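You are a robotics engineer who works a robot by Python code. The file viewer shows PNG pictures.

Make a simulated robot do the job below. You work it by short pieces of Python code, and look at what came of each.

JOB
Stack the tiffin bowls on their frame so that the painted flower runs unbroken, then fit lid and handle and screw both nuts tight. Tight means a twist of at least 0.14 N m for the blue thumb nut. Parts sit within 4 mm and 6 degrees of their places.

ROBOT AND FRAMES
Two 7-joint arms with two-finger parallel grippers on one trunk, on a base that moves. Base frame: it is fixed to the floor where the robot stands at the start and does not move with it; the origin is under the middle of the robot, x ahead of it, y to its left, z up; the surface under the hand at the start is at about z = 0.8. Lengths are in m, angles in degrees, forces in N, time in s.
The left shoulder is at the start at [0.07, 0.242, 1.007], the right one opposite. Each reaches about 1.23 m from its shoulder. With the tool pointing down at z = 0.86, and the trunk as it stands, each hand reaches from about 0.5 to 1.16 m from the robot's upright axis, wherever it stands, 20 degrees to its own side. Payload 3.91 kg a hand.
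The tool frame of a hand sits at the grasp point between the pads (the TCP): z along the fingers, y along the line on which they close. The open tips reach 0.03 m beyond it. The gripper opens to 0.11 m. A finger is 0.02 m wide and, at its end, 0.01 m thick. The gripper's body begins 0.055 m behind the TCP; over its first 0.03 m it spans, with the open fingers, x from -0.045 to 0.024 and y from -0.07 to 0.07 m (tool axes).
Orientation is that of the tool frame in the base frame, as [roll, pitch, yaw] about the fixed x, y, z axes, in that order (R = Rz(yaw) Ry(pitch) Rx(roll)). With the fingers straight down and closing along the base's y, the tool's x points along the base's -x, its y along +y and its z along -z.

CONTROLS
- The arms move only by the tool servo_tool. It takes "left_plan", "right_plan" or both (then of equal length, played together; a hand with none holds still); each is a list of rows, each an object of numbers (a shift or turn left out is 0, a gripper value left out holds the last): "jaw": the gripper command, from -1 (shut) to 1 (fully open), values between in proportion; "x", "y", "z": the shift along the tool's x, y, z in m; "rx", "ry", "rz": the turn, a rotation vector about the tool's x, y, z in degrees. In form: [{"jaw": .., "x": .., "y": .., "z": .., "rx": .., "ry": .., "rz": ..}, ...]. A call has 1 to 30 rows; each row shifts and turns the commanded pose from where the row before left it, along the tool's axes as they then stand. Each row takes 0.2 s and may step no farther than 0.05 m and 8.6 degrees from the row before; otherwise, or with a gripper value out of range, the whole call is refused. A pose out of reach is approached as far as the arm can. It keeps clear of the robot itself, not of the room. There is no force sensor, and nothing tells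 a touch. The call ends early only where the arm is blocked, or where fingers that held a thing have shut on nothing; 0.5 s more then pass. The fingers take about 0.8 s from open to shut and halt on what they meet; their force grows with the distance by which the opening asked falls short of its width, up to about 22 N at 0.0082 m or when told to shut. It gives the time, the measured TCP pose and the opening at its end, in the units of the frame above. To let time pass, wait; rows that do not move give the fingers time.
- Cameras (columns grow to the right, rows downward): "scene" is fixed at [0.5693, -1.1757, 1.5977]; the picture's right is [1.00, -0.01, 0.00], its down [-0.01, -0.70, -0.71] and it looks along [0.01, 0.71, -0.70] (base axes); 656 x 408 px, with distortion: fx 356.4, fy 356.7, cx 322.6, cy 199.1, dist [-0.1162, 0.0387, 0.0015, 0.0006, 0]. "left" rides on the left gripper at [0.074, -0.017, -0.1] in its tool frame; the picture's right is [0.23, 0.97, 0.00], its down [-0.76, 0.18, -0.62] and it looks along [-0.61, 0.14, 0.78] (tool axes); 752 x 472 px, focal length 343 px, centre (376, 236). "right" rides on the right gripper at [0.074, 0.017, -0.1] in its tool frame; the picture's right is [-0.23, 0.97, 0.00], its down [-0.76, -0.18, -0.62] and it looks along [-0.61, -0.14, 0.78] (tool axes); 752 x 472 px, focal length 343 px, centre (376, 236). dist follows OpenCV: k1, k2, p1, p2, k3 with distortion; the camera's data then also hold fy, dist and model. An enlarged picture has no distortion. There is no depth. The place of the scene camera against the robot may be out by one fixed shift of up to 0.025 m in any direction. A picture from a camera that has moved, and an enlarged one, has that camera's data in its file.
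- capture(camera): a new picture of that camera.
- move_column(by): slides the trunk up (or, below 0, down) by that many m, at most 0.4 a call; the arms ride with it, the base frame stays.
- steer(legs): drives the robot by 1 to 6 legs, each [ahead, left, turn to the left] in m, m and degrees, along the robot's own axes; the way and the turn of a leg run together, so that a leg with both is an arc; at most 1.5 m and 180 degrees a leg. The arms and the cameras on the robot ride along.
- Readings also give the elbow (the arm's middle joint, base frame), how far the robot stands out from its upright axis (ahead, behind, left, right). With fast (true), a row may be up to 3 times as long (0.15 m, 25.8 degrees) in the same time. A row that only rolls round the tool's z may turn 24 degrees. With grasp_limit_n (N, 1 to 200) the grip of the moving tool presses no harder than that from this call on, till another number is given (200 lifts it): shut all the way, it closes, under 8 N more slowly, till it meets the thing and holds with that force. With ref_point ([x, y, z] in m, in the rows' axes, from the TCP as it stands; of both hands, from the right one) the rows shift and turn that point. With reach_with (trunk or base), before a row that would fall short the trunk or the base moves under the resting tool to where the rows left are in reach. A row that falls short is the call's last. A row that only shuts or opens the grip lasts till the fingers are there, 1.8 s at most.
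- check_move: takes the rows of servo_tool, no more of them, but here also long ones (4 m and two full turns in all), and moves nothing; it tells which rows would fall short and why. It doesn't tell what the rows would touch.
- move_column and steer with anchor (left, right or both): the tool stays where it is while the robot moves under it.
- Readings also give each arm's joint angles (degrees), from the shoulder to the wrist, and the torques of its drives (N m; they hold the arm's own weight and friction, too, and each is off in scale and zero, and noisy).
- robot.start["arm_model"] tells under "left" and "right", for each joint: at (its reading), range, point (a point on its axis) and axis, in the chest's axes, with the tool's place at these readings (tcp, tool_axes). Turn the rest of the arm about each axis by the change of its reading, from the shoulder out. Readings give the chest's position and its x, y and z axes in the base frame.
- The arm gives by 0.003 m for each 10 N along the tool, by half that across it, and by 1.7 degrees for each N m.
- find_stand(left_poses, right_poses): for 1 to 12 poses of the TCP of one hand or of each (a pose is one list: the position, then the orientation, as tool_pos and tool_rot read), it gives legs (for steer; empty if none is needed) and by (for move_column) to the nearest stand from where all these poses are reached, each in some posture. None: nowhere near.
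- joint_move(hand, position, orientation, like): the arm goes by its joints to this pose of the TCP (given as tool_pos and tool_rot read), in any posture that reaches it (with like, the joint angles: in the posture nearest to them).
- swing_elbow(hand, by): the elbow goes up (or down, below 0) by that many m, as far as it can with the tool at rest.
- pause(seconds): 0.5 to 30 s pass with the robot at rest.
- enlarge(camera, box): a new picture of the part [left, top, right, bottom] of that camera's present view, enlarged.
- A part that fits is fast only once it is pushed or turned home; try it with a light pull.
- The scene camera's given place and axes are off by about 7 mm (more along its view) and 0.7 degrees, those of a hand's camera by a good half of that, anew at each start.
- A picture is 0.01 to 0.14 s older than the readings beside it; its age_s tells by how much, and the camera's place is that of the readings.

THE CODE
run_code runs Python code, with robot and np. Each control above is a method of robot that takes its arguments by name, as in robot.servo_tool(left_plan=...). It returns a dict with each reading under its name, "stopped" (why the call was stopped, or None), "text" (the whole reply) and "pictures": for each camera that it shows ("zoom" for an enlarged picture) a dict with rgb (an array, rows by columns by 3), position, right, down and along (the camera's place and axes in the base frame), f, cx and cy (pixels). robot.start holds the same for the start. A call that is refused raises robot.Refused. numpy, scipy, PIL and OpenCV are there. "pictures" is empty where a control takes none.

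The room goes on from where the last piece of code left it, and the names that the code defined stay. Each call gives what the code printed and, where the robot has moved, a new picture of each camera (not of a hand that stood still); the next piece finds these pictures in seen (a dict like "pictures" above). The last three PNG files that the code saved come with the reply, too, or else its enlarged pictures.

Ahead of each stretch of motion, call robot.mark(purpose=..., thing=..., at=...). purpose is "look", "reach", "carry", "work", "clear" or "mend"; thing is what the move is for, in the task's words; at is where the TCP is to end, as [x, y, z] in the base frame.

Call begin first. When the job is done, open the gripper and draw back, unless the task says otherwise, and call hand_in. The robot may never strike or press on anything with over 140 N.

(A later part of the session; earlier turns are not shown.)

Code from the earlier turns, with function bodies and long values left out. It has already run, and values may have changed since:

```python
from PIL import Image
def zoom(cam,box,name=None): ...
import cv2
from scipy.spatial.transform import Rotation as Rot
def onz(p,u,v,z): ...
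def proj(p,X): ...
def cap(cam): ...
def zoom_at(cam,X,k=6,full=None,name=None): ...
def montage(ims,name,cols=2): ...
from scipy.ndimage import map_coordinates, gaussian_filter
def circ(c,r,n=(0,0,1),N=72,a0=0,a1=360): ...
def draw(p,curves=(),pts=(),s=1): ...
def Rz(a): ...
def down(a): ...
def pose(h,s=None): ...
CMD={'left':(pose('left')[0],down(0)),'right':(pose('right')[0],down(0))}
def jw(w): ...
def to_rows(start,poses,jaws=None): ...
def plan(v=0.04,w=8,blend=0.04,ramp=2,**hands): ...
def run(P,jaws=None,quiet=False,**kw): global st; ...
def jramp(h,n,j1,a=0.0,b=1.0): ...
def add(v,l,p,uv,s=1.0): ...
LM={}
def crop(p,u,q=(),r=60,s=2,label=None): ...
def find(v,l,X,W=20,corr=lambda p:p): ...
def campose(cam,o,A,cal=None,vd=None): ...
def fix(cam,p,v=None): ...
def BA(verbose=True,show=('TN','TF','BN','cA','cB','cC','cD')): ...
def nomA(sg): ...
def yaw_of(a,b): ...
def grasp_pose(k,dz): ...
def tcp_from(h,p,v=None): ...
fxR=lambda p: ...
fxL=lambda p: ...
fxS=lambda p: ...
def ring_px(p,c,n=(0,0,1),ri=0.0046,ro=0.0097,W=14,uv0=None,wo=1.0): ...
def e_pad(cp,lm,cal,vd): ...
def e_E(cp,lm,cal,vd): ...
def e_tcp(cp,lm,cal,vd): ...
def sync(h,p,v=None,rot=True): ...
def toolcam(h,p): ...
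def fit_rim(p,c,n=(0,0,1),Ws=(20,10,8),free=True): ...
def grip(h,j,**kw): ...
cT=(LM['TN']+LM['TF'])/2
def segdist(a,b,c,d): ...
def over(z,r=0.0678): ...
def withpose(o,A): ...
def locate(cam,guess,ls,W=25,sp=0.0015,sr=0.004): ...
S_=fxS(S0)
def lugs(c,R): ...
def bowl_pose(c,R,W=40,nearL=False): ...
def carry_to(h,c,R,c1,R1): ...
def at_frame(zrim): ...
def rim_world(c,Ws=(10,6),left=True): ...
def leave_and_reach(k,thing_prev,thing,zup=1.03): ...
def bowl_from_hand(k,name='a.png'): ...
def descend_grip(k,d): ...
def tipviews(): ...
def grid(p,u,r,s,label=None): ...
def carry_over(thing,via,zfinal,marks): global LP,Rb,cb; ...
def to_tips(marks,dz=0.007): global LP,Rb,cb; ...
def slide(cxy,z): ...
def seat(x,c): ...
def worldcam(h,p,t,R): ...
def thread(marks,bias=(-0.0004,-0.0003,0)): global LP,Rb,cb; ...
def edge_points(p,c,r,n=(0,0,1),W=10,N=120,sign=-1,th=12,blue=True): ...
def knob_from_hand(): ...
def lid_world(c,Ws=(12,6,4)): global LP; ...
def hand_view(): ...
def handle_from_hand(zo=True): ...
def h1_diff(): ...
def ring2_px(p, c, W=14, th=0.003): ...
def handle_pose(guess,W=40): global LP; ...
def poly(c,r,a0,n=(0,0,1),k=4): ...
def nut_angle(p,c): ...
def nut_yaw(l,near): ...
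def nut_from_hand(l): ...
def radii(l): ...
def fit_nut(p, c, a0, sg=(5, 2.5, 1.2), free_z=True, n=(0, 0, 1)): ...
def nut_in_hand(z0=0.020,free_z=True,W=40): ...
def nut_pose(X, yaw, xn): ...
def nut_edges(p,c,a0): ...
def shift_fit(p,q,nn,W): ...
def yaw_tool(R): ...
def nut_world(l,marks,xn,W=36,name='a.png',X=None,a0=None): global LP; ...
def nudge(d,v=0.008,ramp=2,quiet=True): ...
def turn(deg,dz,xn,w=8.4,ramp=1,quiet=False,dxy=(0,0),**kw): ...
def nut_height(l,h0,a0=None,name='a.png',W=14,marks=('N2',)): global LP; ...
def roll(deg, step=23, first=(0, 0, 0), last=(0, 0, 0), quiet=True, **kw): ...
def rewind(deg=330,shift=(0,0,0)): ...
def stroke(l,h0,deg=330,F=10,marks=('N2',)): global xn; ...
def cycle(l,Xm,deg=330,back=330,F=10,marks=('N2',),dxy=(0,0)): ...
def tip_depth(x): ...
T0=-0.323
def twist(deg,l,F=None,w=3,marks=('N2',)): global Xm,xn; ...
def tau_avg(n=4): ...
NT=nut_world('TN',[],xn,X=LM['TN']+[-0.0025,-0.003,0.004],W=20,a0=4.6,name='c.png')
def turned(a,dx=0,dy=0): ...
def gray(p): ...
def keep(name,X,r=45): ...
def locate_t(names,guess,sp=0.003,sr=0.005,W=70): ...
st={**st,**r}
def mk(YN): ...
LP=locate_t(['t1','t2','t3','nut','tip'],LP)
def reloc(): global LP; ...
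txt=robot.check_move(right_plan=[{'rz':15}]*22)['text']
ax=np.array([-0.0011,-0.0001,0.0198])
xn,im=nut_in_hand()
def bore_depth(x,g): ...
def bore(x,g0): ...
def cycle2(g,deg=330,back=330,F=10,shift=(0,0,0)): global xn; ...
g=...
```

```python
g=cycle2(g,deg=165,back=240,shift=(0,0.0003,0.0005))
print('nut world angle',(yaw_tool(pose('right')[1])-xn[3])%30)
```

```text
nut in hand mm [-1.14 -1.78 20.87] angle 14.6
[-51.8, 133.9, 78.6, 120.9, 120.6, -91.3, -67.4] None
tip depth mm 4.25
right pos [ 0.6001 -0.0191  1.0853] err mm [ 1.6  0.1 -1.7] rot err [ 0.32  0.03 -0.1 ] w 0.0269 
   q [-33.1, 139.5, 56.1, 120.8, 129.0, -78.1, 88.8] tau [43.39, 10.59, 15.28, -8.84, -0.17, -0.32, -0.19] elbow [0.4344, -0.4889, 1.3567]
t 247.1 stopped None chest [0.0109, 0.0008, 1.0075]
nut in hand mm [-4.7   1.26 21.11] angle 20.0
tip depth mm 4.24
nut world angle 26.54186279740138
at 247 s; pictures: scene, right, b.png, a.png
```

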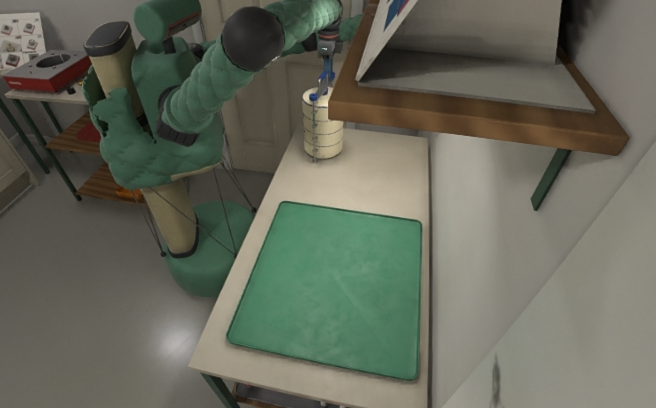

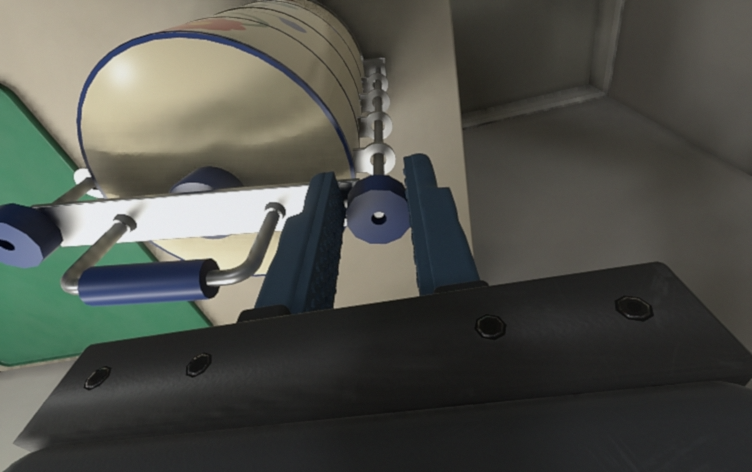

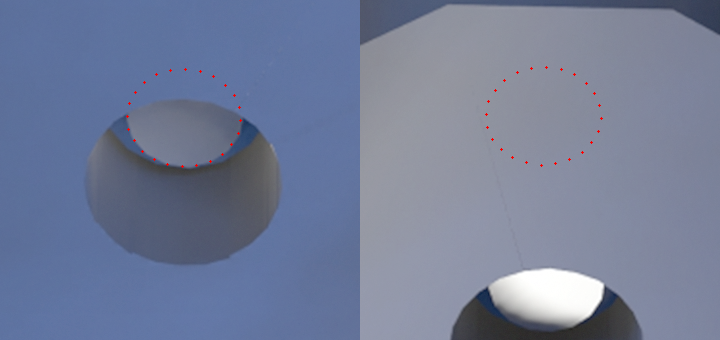

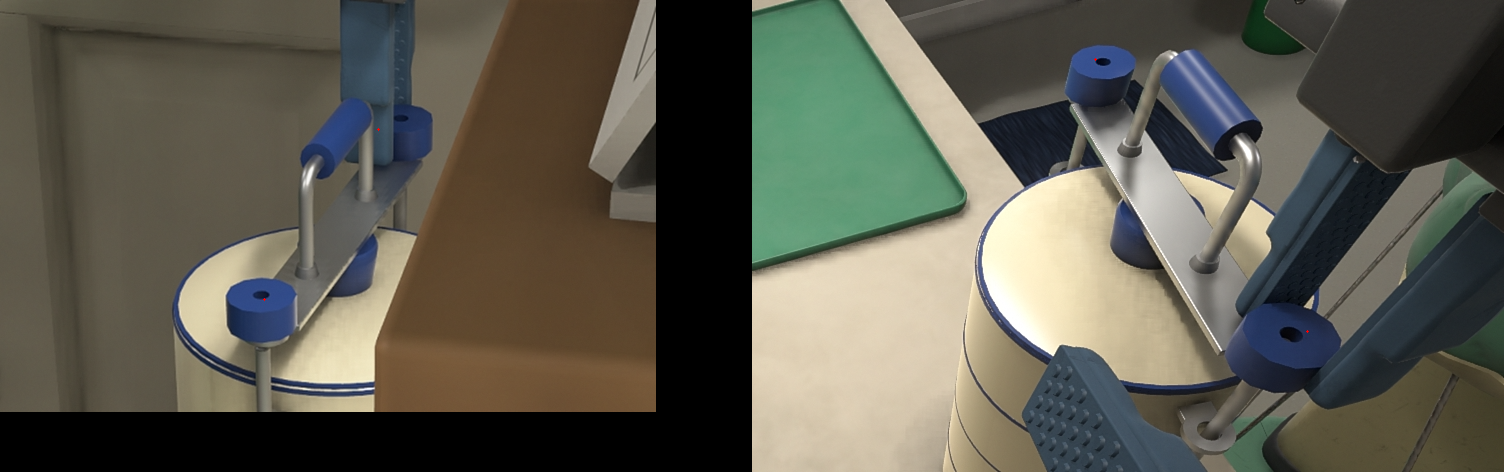

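```python
def nut_in_hand(z0=0.020,free_z=True,W=50,c0=(0,0)):
    c0=np.r_[c0,z0];pt=toolcam('right',cap('right'));z=toolcam('right',zoom_at('right',c0,4.5,pt))
    u,_=ring_px(z,c0,ri=0.0035,ro=0.0139,W=W);c=onz(z,*u,z0)
    x,q=fit_nut(z,c,15,free_z=free_z);print('nut in hand mm',(x[:3]*1e3).round(2),'angle',round(x[3],1));return x,draw(z,[],q)
xn,im=nut_in_hand(c0=(-0.01,0));g,ib=bore(xn,0.0039)
reloc();a2=yaw_tool(pose('right')[1])-xn[3]
XF=nut_world('TF',[],xn,X=LM['TF']+[0.010,-0.001,0.004],W=40,a0=a2,name='a.png')
XN=nut_world('TN',[],xn,X=NT+[-0.0015,0.002,0],W=24,a0=0.0,name='c.png')
print('frame yaw',np.degrees(np.arctan2(*(XF-XN)[1::-1])),'centre shift mm',((XF+XN)/2-cT)*1e3,np.linalg.norm(XF-XN),'nut2 angle',a2%30)
zs=fxS(zoom_at('scene',np.r_[cT[:2],0.85],7,S_))
montage([im,ib,draw(zs,[[np.r_[XN[:2],LM['BN'][2]]]])],'b.png',3)
```

```text
nut in hand mm [-10.9   -0.01  20.34] angle 28.8
tip depth mm 4.45
left cam shift [-0.   0.1  0. ] [-0.01  0.   -0.  ] [('t1', 0.99), ('t2', 0.98), ('t3', 0.99)] [1.  1.1 1. ]
nut top - tip mm [10.   0.1  4.7] [0.0, 0.0] commanded [ 9.4 -1.   6.1]
nut top - tip mm [-1.2  3.8  3.6] [0.0001, 0.0001] commanded [ 56.7 158.1   5.4]
frame yaw 69.40402829636994 centre shift mm [ 1.854  -1.2502  3.7715] 0.16604615935761222 nut2 angle 17.731178426618698
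at 247 s; pictures: a.png, c.png
```

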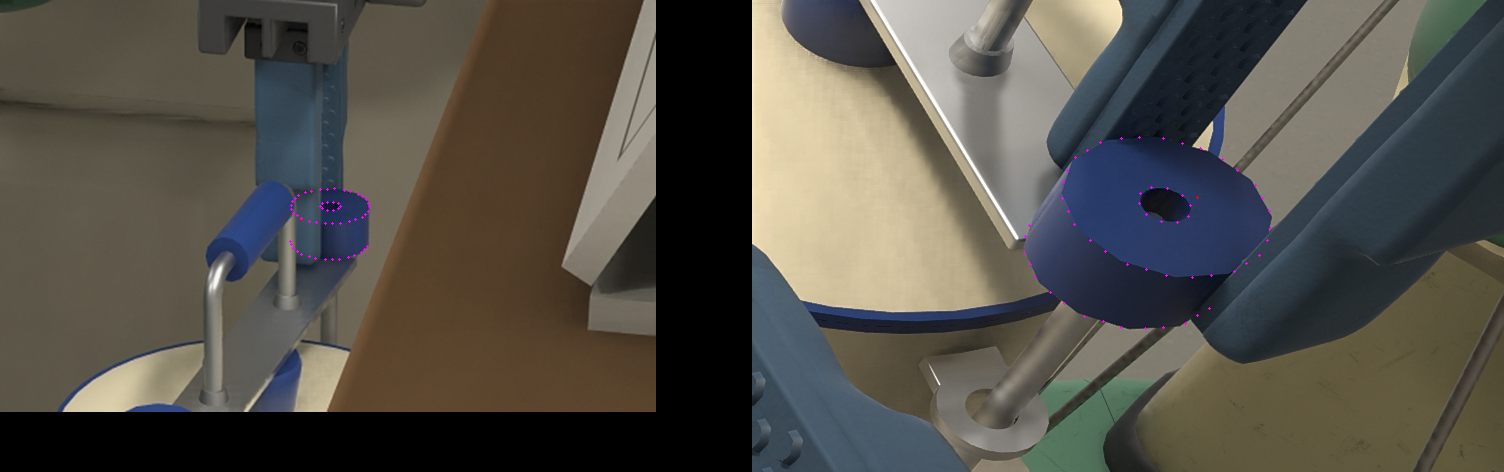

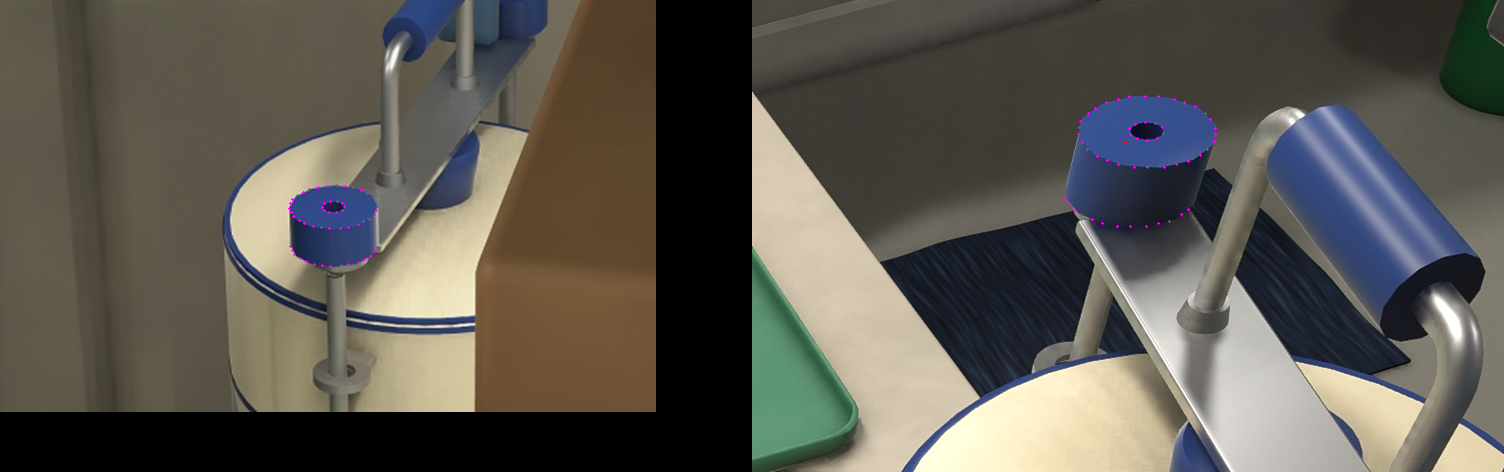

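```python
LM['TF']=np.r_[XF[:2],LM['TF'][2]];LM['TN']=np.r_[XN[:2],LM['TN'][2]];NT=XN
p,R=CMD['right'];p1=p+R@[xn[0]+0.0003,0,0];R1_=Rz(76.2)@R
robot.mark(purpose='mend',thing='second blue thumb nut',at=p1.tolist())
grip('right',jw(0.038),quiet=True)
xo,_=nut_in_hand(c0=(-0.01,0));p1=p+R@[xo[0]+0.0003,xo[1]*0.5,0]
run(plan(v=0.006,w=8.2,ramp=1,blend=0.002,right=[(p1,Rz(8)@R),(p1+[0,0,1e-5],R1_)]))
xn,im=nut_in_hand();g,ib=bore(xn,0.0041)
print('nut world angle',(yaw_tool(pose('right')[1])-xn[3])%30)
fx=withpose(*LP);Lf=fx(cap('left'))
montage([im,ib,zoom_at('left',XF-[0,0,0.012],7,Lf),zoom_at('scene',XF-[0,0,0.012],20,S_)],'a.png')
```

```text
nut in hand mm [-11.27   2.28  20.18] angle 28.4
right pos [ 0.6112 -0.0194  1.0843] err mm [ 1.7  1.2 -2.7] rot err [0.05 0.09 0.11] w 0.0378 
   q [-44.6, 135.5, 69.5, 119.8, 123.0, -86.4, 17.6] tau [48.35, 11.14, 17.03, -8.1, -0.21, 0.37, -0.31] elbow [0.4829, -0.5072, 1.2935]
t 250.5 stopped None chest [0.0095, -0.0009, 1.0084]
nut in hand mm [-0.44 -0.83 21.73] angle 15.1
tip depth mm 3.95
nut world angle 17.804400933423864
at 250 s; pictures: scene, right, a.png
```

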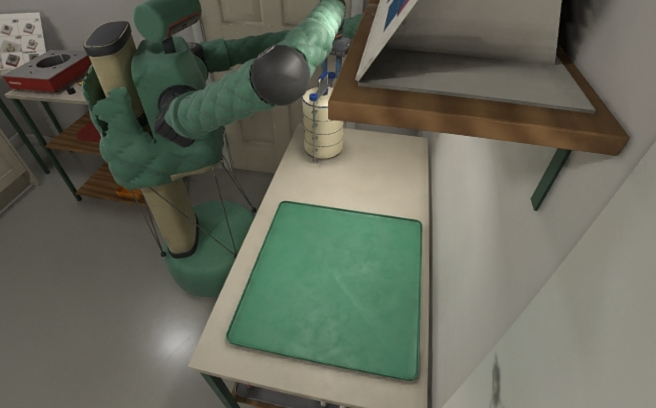

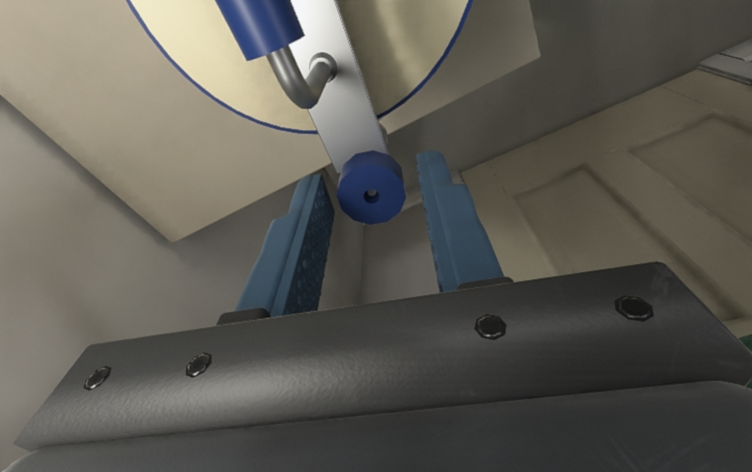

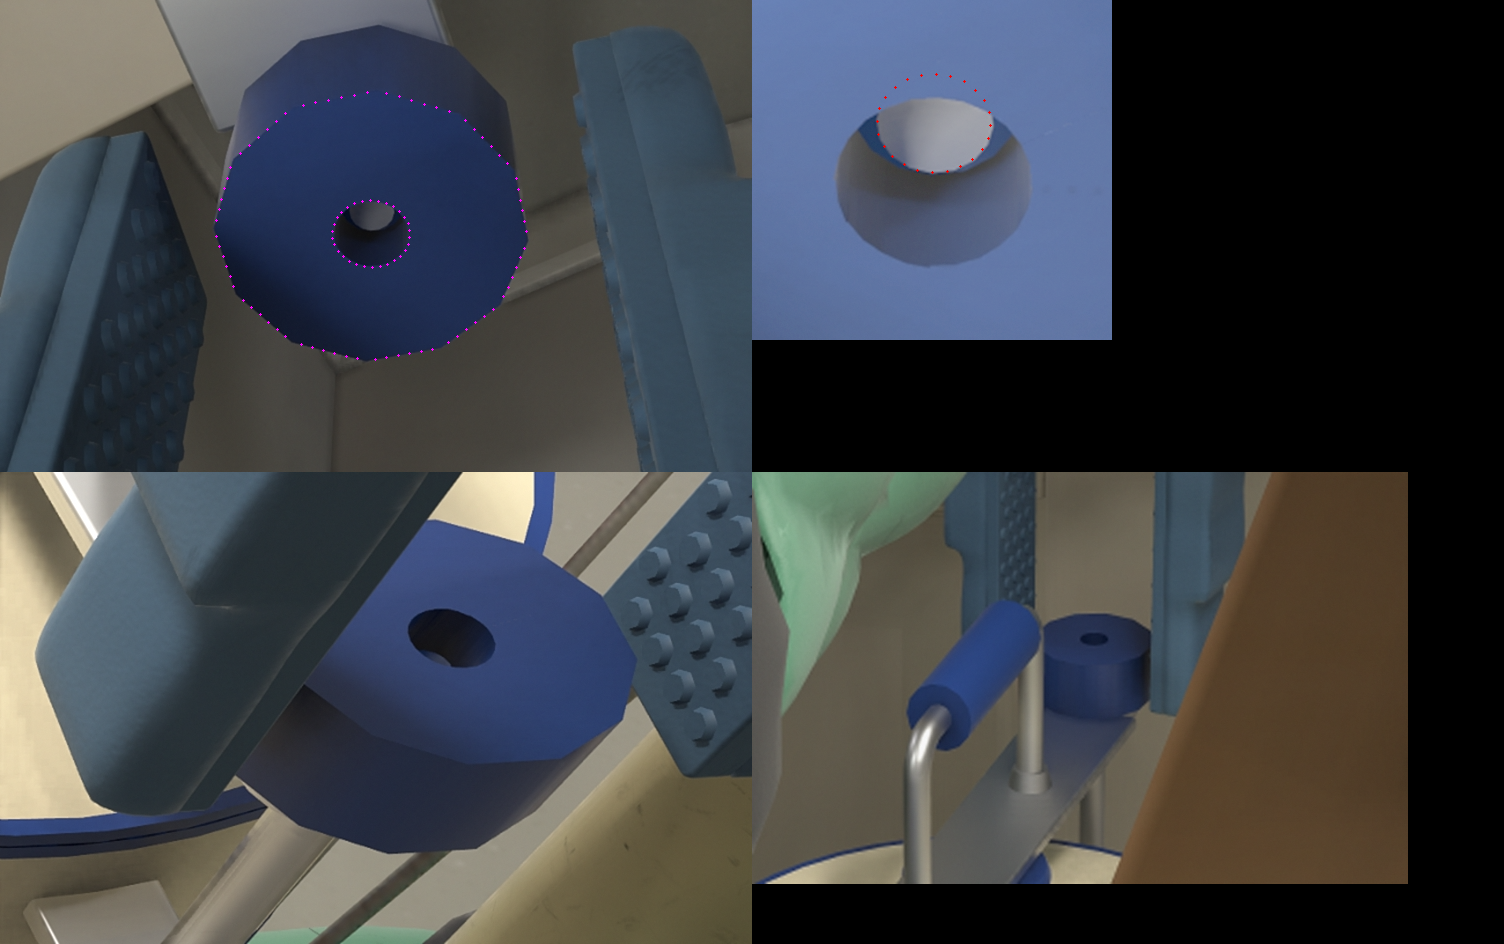

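```python
robot.mark(purpose='work',thing='second blue thumb nut',at=CMD['right'][0].tolist())
p,R=CMD['right'];q=(p+R@[0,-0.0003,0.001],R)
run({'right':[q,q]},{'right':[jw(0.034),-1]},quiet=True,grasp_limit_n=200)
xn,_=nut_in_hand();print('w',st['right_width'],'world',(yaw_tool(pose('right')[1])-xn[3])%30)
def twist2(deg,n=4):
    global xn,st,NT
    turn(deg,0,np.array([0,0,xn[2]]),w=2.5,ramp=0,quiet=True)
    v=[robot.pause(seconds=0.5) for _ in range(n)];st={**st,**v[-1]};tq=[r['right_joint torques'][6]-T0 for r in v]
    xn,im=nut_in_hand(c0=xn[:2]);lag=np.degrees(Rot.from_matrix(pose('right')[1]@CMD['right'][1].T).as_rotvec())[2]
    print('nut world angle',round((yaw_tool(pose('right')[1])-xn[3])%30,1),'tau',np.round(tq,2),round(np.mean(tq),3),'lag',round(lag,2),'w',st['right_width'])
    reloc();NT=nut_world('TN',[],xn,X=NT,W=40,a0=0.0,name='a.png')
    F_=CMD['right'][0]+CMD['right'][1]@xn[:3]+[0.001,0.001,0];print('frame yaw',np.degrees(np.arctan2(*(F_-NT)[1::-1])))
twist2(10)
```

```text
nut in hand mm [-0.3  -0.27 20.72] angle 15.0
w 0.0266 world 17.802261261940515
nut in hand mm [-0.97 -0.23 20.4 ] angle 11.7
nut world angle 11.6 tau [0.27 0.18 0.18 0.23] 0.218 lag 0.51 w 0.0262
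left cam shift [ 0.   0.1 -0. ] [ 0.01 -0.    0.  ] [('t1', 0.99), ('t2', 0.98), ('t3', 0.99)] [0.6 0.1 1. ]
nut top - tip mm [0.1 0.6 3.6] [0.0002, 0.0002] commanded [ 59.2 155.9   4.3]
frame yaw 68.9493618455223
at 254 s; pictures: scene, right, a.png
```

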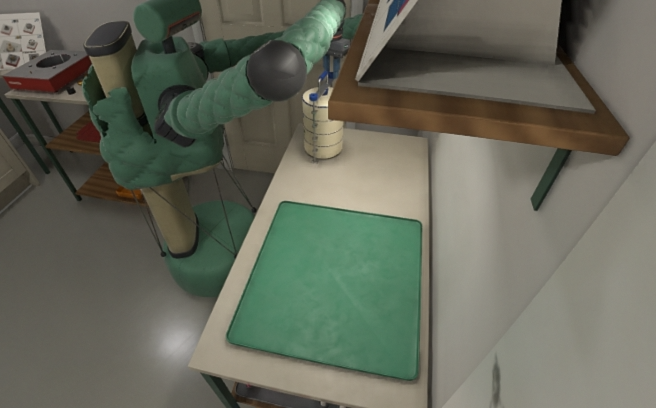

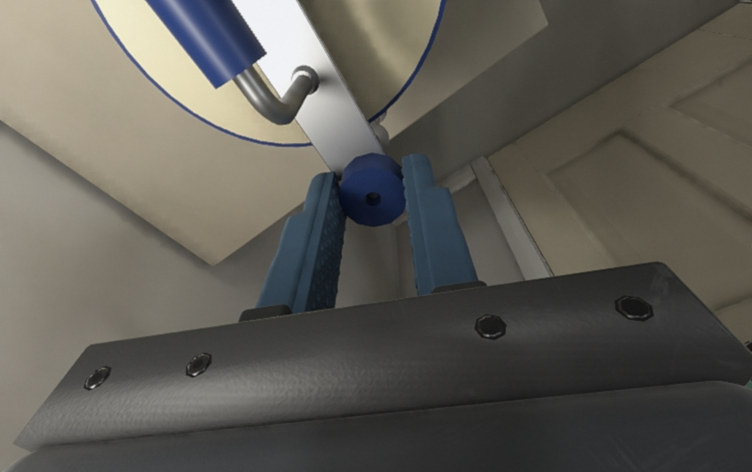

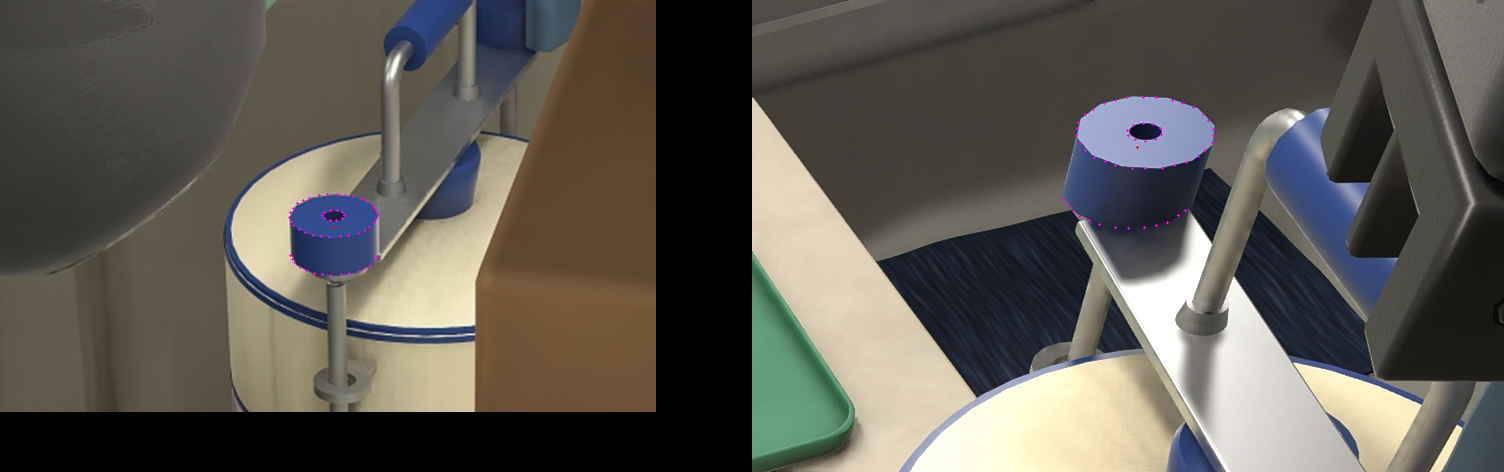

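```python
def nut_ang_left(X):
    fx=withpose(*LP);z=fx(zoom_at('left',X,6,fx(cap('left'))));r=[]
    for a in(0,10,20):
        d,s=shift_fit(z,*nut_edges(z,X,a),6);r.append((s,a))
    x,q=fit_nut(z,X,max(r)[1],sg=(2.5,1.2),free_z=False);print('angle',round(x[3]%30,1));return draw(z,[],q)
i1=nut_ang_left(NT)
twist2(5)
i2=nut_ang_left(NT);montage([i1,i2],'b.png')
```

```text
angle 0.6
nut in hand mm [-1.54 -0.22 20.28] angle 7.0
nut world angle 11.6 tau [0.32 0.12 0.28 0.29] 0.256 lag 0.81 w 0.0267
left cam shift [ 0.  0. -0.] [0.   0.   0.01] [('t1', 0.99), ('t2', 0.99), ('t3', 0.99)] [0.3 0.2 0.5]
nut top - tip mm [-0.   0.8  3.6] [0.0002, 0.0002] commanded [ 59.6 156.3   4.4]
frame yaw 68.80873256413052
angle 0.6
at 257 s; pictures: scene, right, a.png, b.png
```

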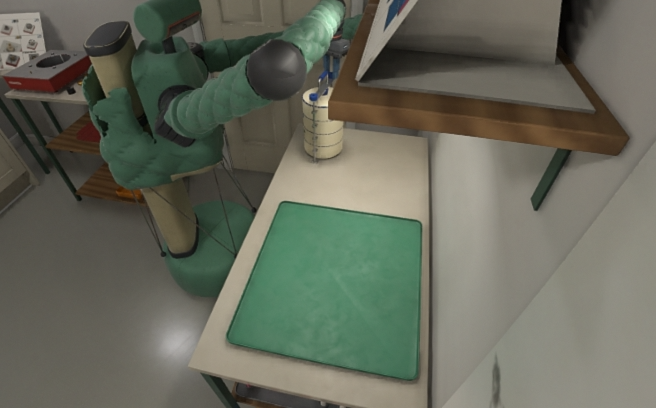

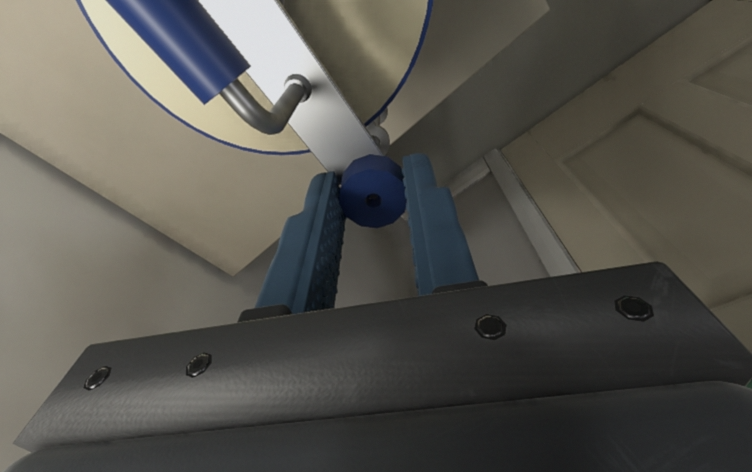

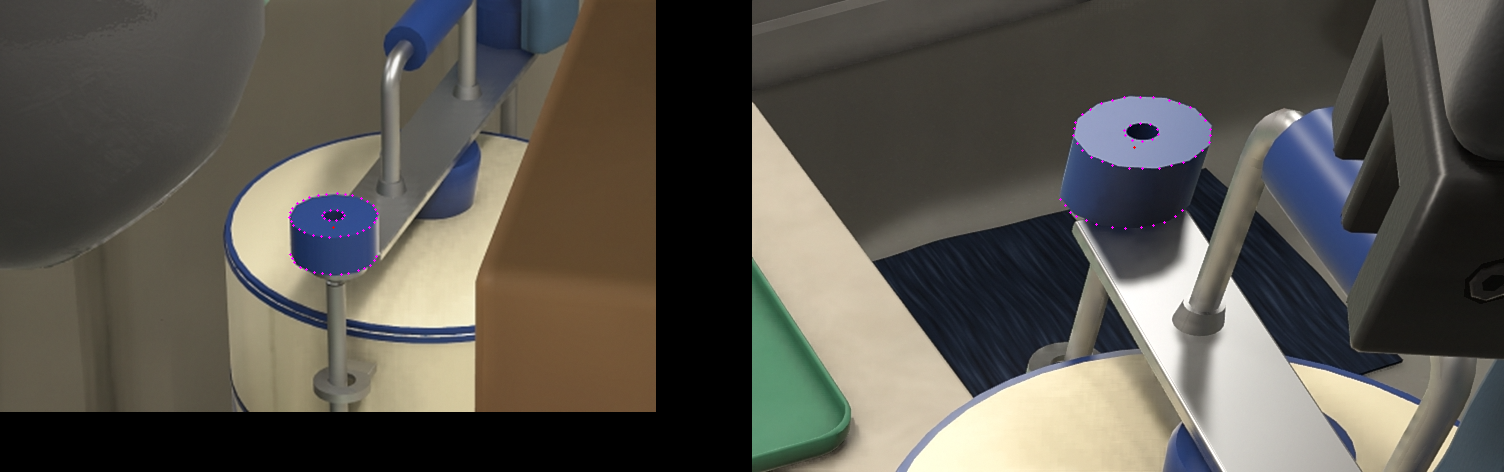

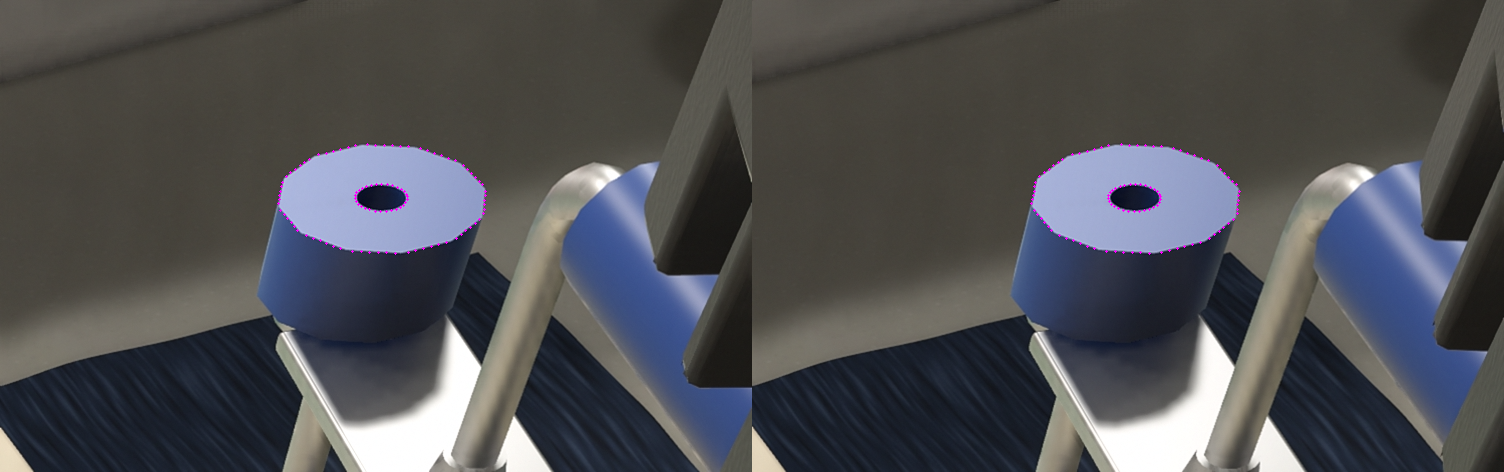

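```python
p,R=CMD['right'];end=(np.array([0.41,-0.11,1.15]),down(8))
Pn=plan(v=0.035,w=7.5,blend=0.02,right=[(np.r_[p[:2],1.15],R),end]);n=len(Pn['right'])
txt=robot.check_move(right_plan=to_rows(CMD['right'],Pn['right']))['text'];print(n,txt)
assert txt.startswith('every')
robot.mark(purpose='clear',thing='second blue thumb nut',at=end[0].tolist())
grip('right',jw(0.038),quiet=True)
xo,_=nut_in_hand();print('nut 2 angle after release',(yaw_tool(pose('right')[1])-xo[3])%30);bore(xo,0.004)
run(Pn,{'right':jramp('right',n,1.0,0.55,0.9)})
reloc()
XF=nut_world('TF',[],xn,X=XF,W=24,a0=11.6,name='a.png');XN=nut_world('TN',[],xn,X=NT,W=24,a0=0.6,name='a.png')
nut_ang_left(XF);nut_ang_left(XN)
cF=(XF+XN)/2;yF=float(np.degrees(np.arctan2(*(XF-XN)[1::-1])));print('frame',cF,yF)
wc=hand_view();full=wc(cap('right'));z=wc(zoom_at('right',np.r_[cF[:2],0.94]+Rz(yF)@[0,0.07,0],2.6,full))
th,zz=np.meshgrid(np.radians(yF+90+np.linspace(-50,50,360)),np.linspace(1.022,0.808,630))
X=np.c_[cF[0]+0.0705*np.cos(th.ravel()),cF[1]+0.0705*np.sin(th.ravel()),zz.ravel()];q=proj(z,X).reshape(630,360,2).astype(np.float32)
fx=withpose(*LP)
montage([z,cv2.remap(z['rgb'],q[...,0],q[...,1],cv2.INTER_LINEAR),zoom_at('scene',np.r_[cF[:2],0.95],3.8,S_),zoom('left',[380,0,752,320])],'final.png')
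```

```text
10 every row is in reach
nut in hand mm [-1.71 -0.91 20.33] angle 5.7
nut 2 angle after release 12.284875519339622
tip depth mm 3.9
right pos [ 0.4098 -0.1085  1.1472] err mm [-0.2  1.5 -2.8] rot err [-0.17 -0.23 -0.  ] w 0.1098 
   q [-20.2, 125.9, 66.0, 137.3, 140.7, -88.5, 77.6] tau [24.66, 18.72, 10.85, -12.38, -0.32, 0.38, -0.26] elbow [0.3338, -0.6069, 1.3271]
t 260.3 stopped None chest [0.0087, -0.0016, 1.0079]
left cam shift [0. 0. 0.] [-0.  0.  0.] [('t1', 0.99), ('t2', 0.99), ('t3', 0.99)] [0.3 0.2 0.5]
nut top - tip mm [0.6 0.7 4.3] [0.0002, 0.0002] commanded [-198.2  -89.4   69.2]
nut top - tip mm [0.1 0.8 3.6] [0.0002, 0.0002] commanded [-139.8   66.    68.5]
angle 12.2
angle 29.8
frame [ 0.5808 -0.0976  1.0648] 69.23957567874842
at 260 s; pictures: scene, right, a.png, final.png
```

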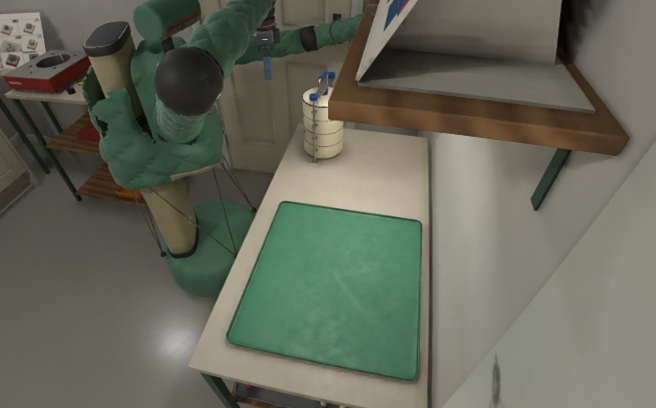

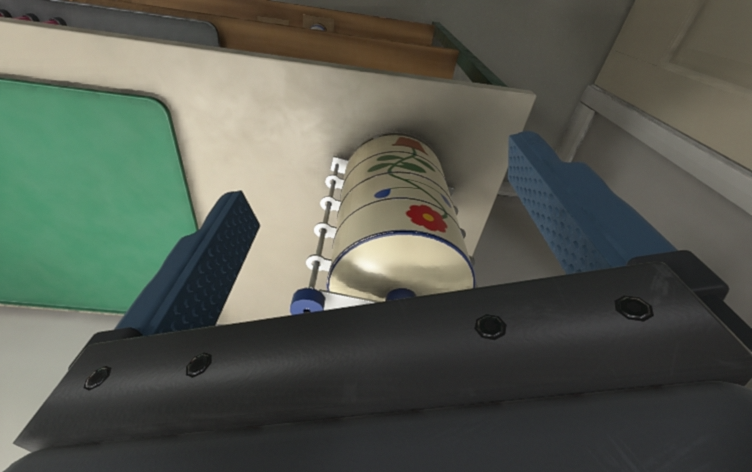

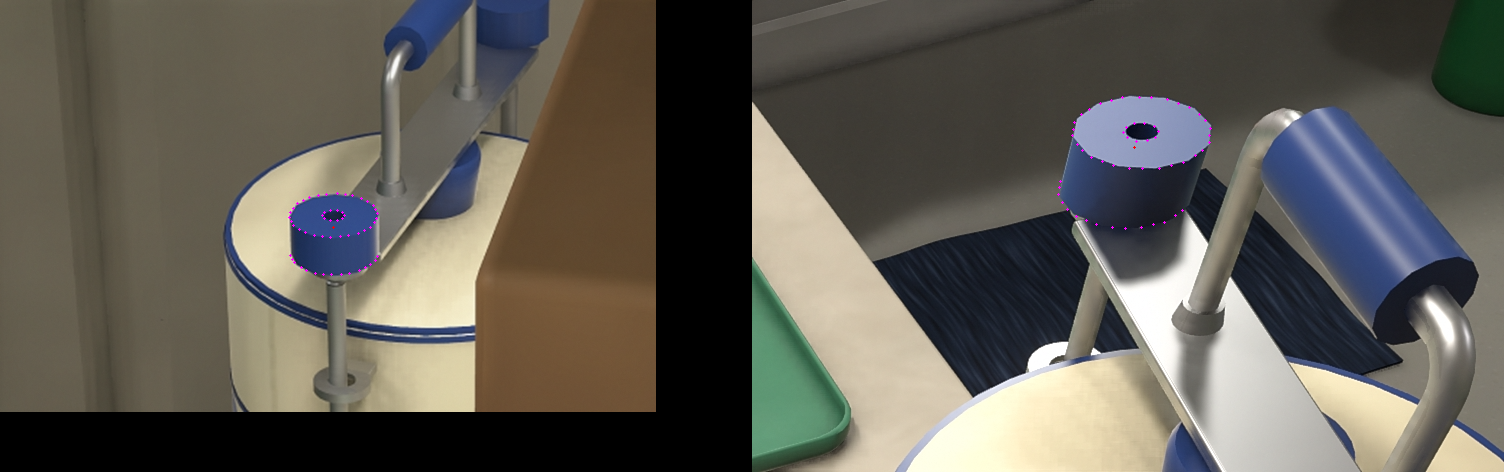

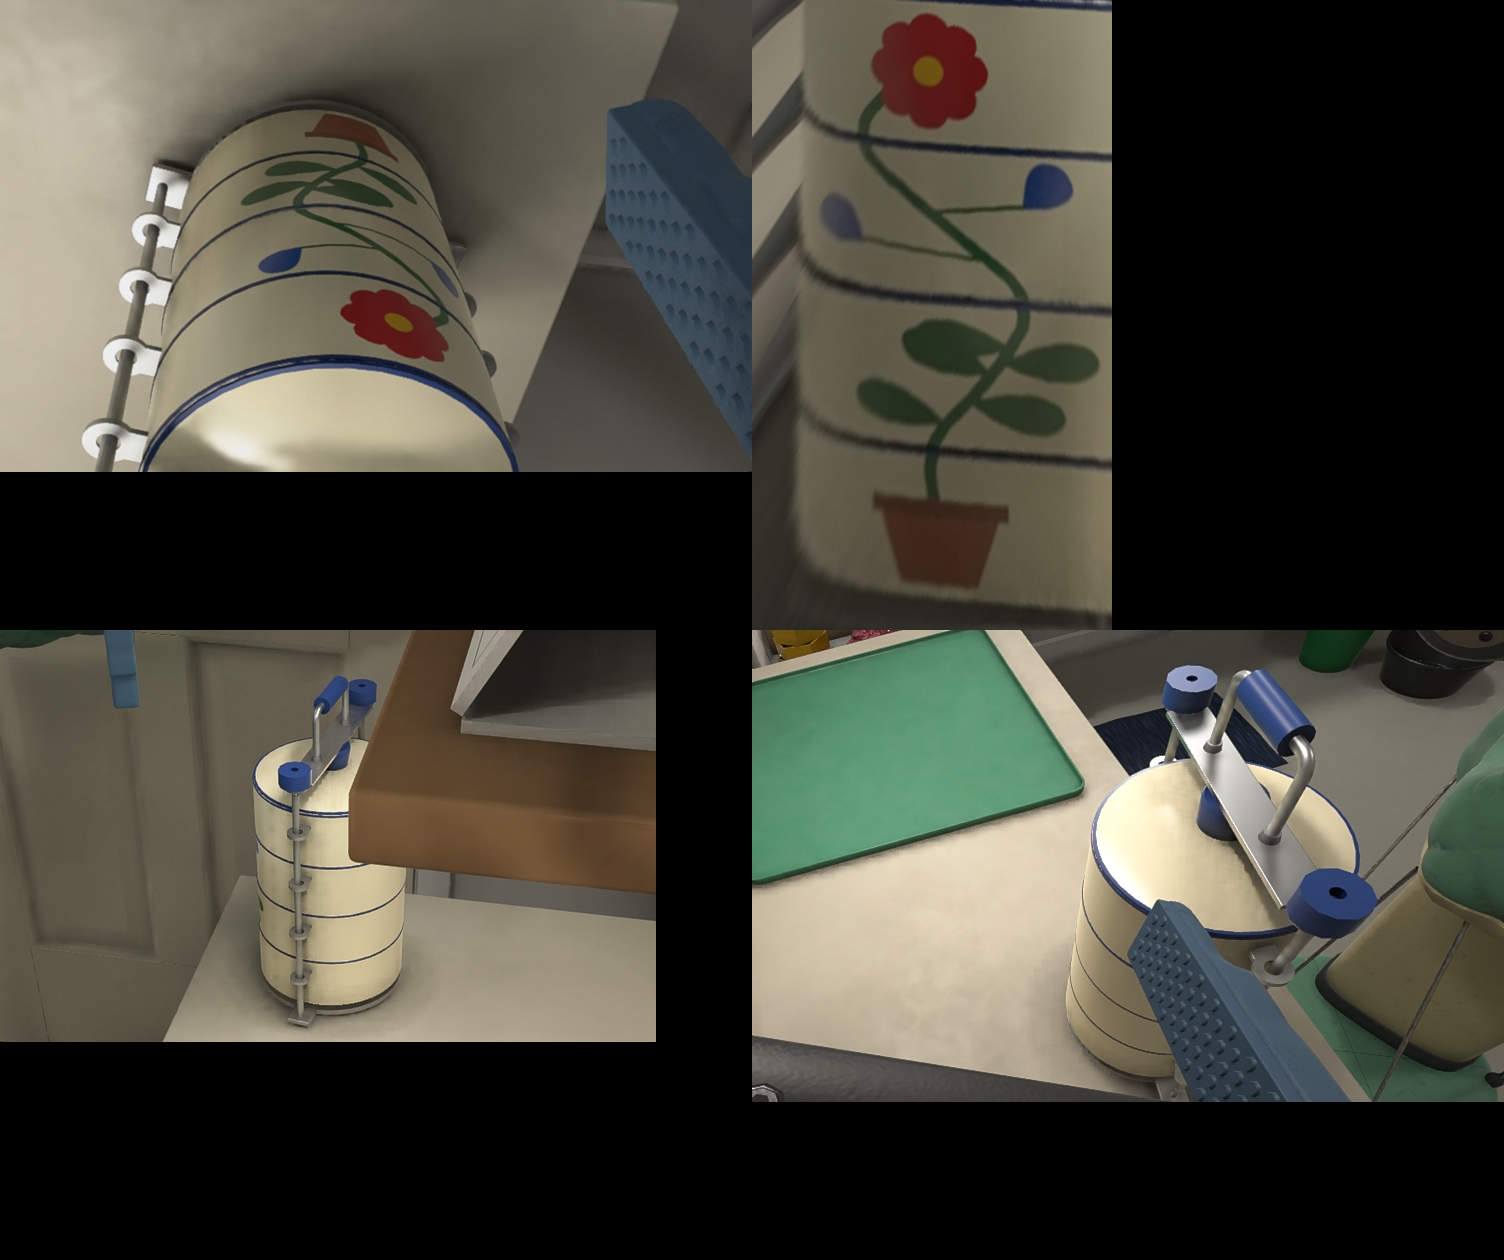

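Request:
hand_in()

```text
Handed in.
```

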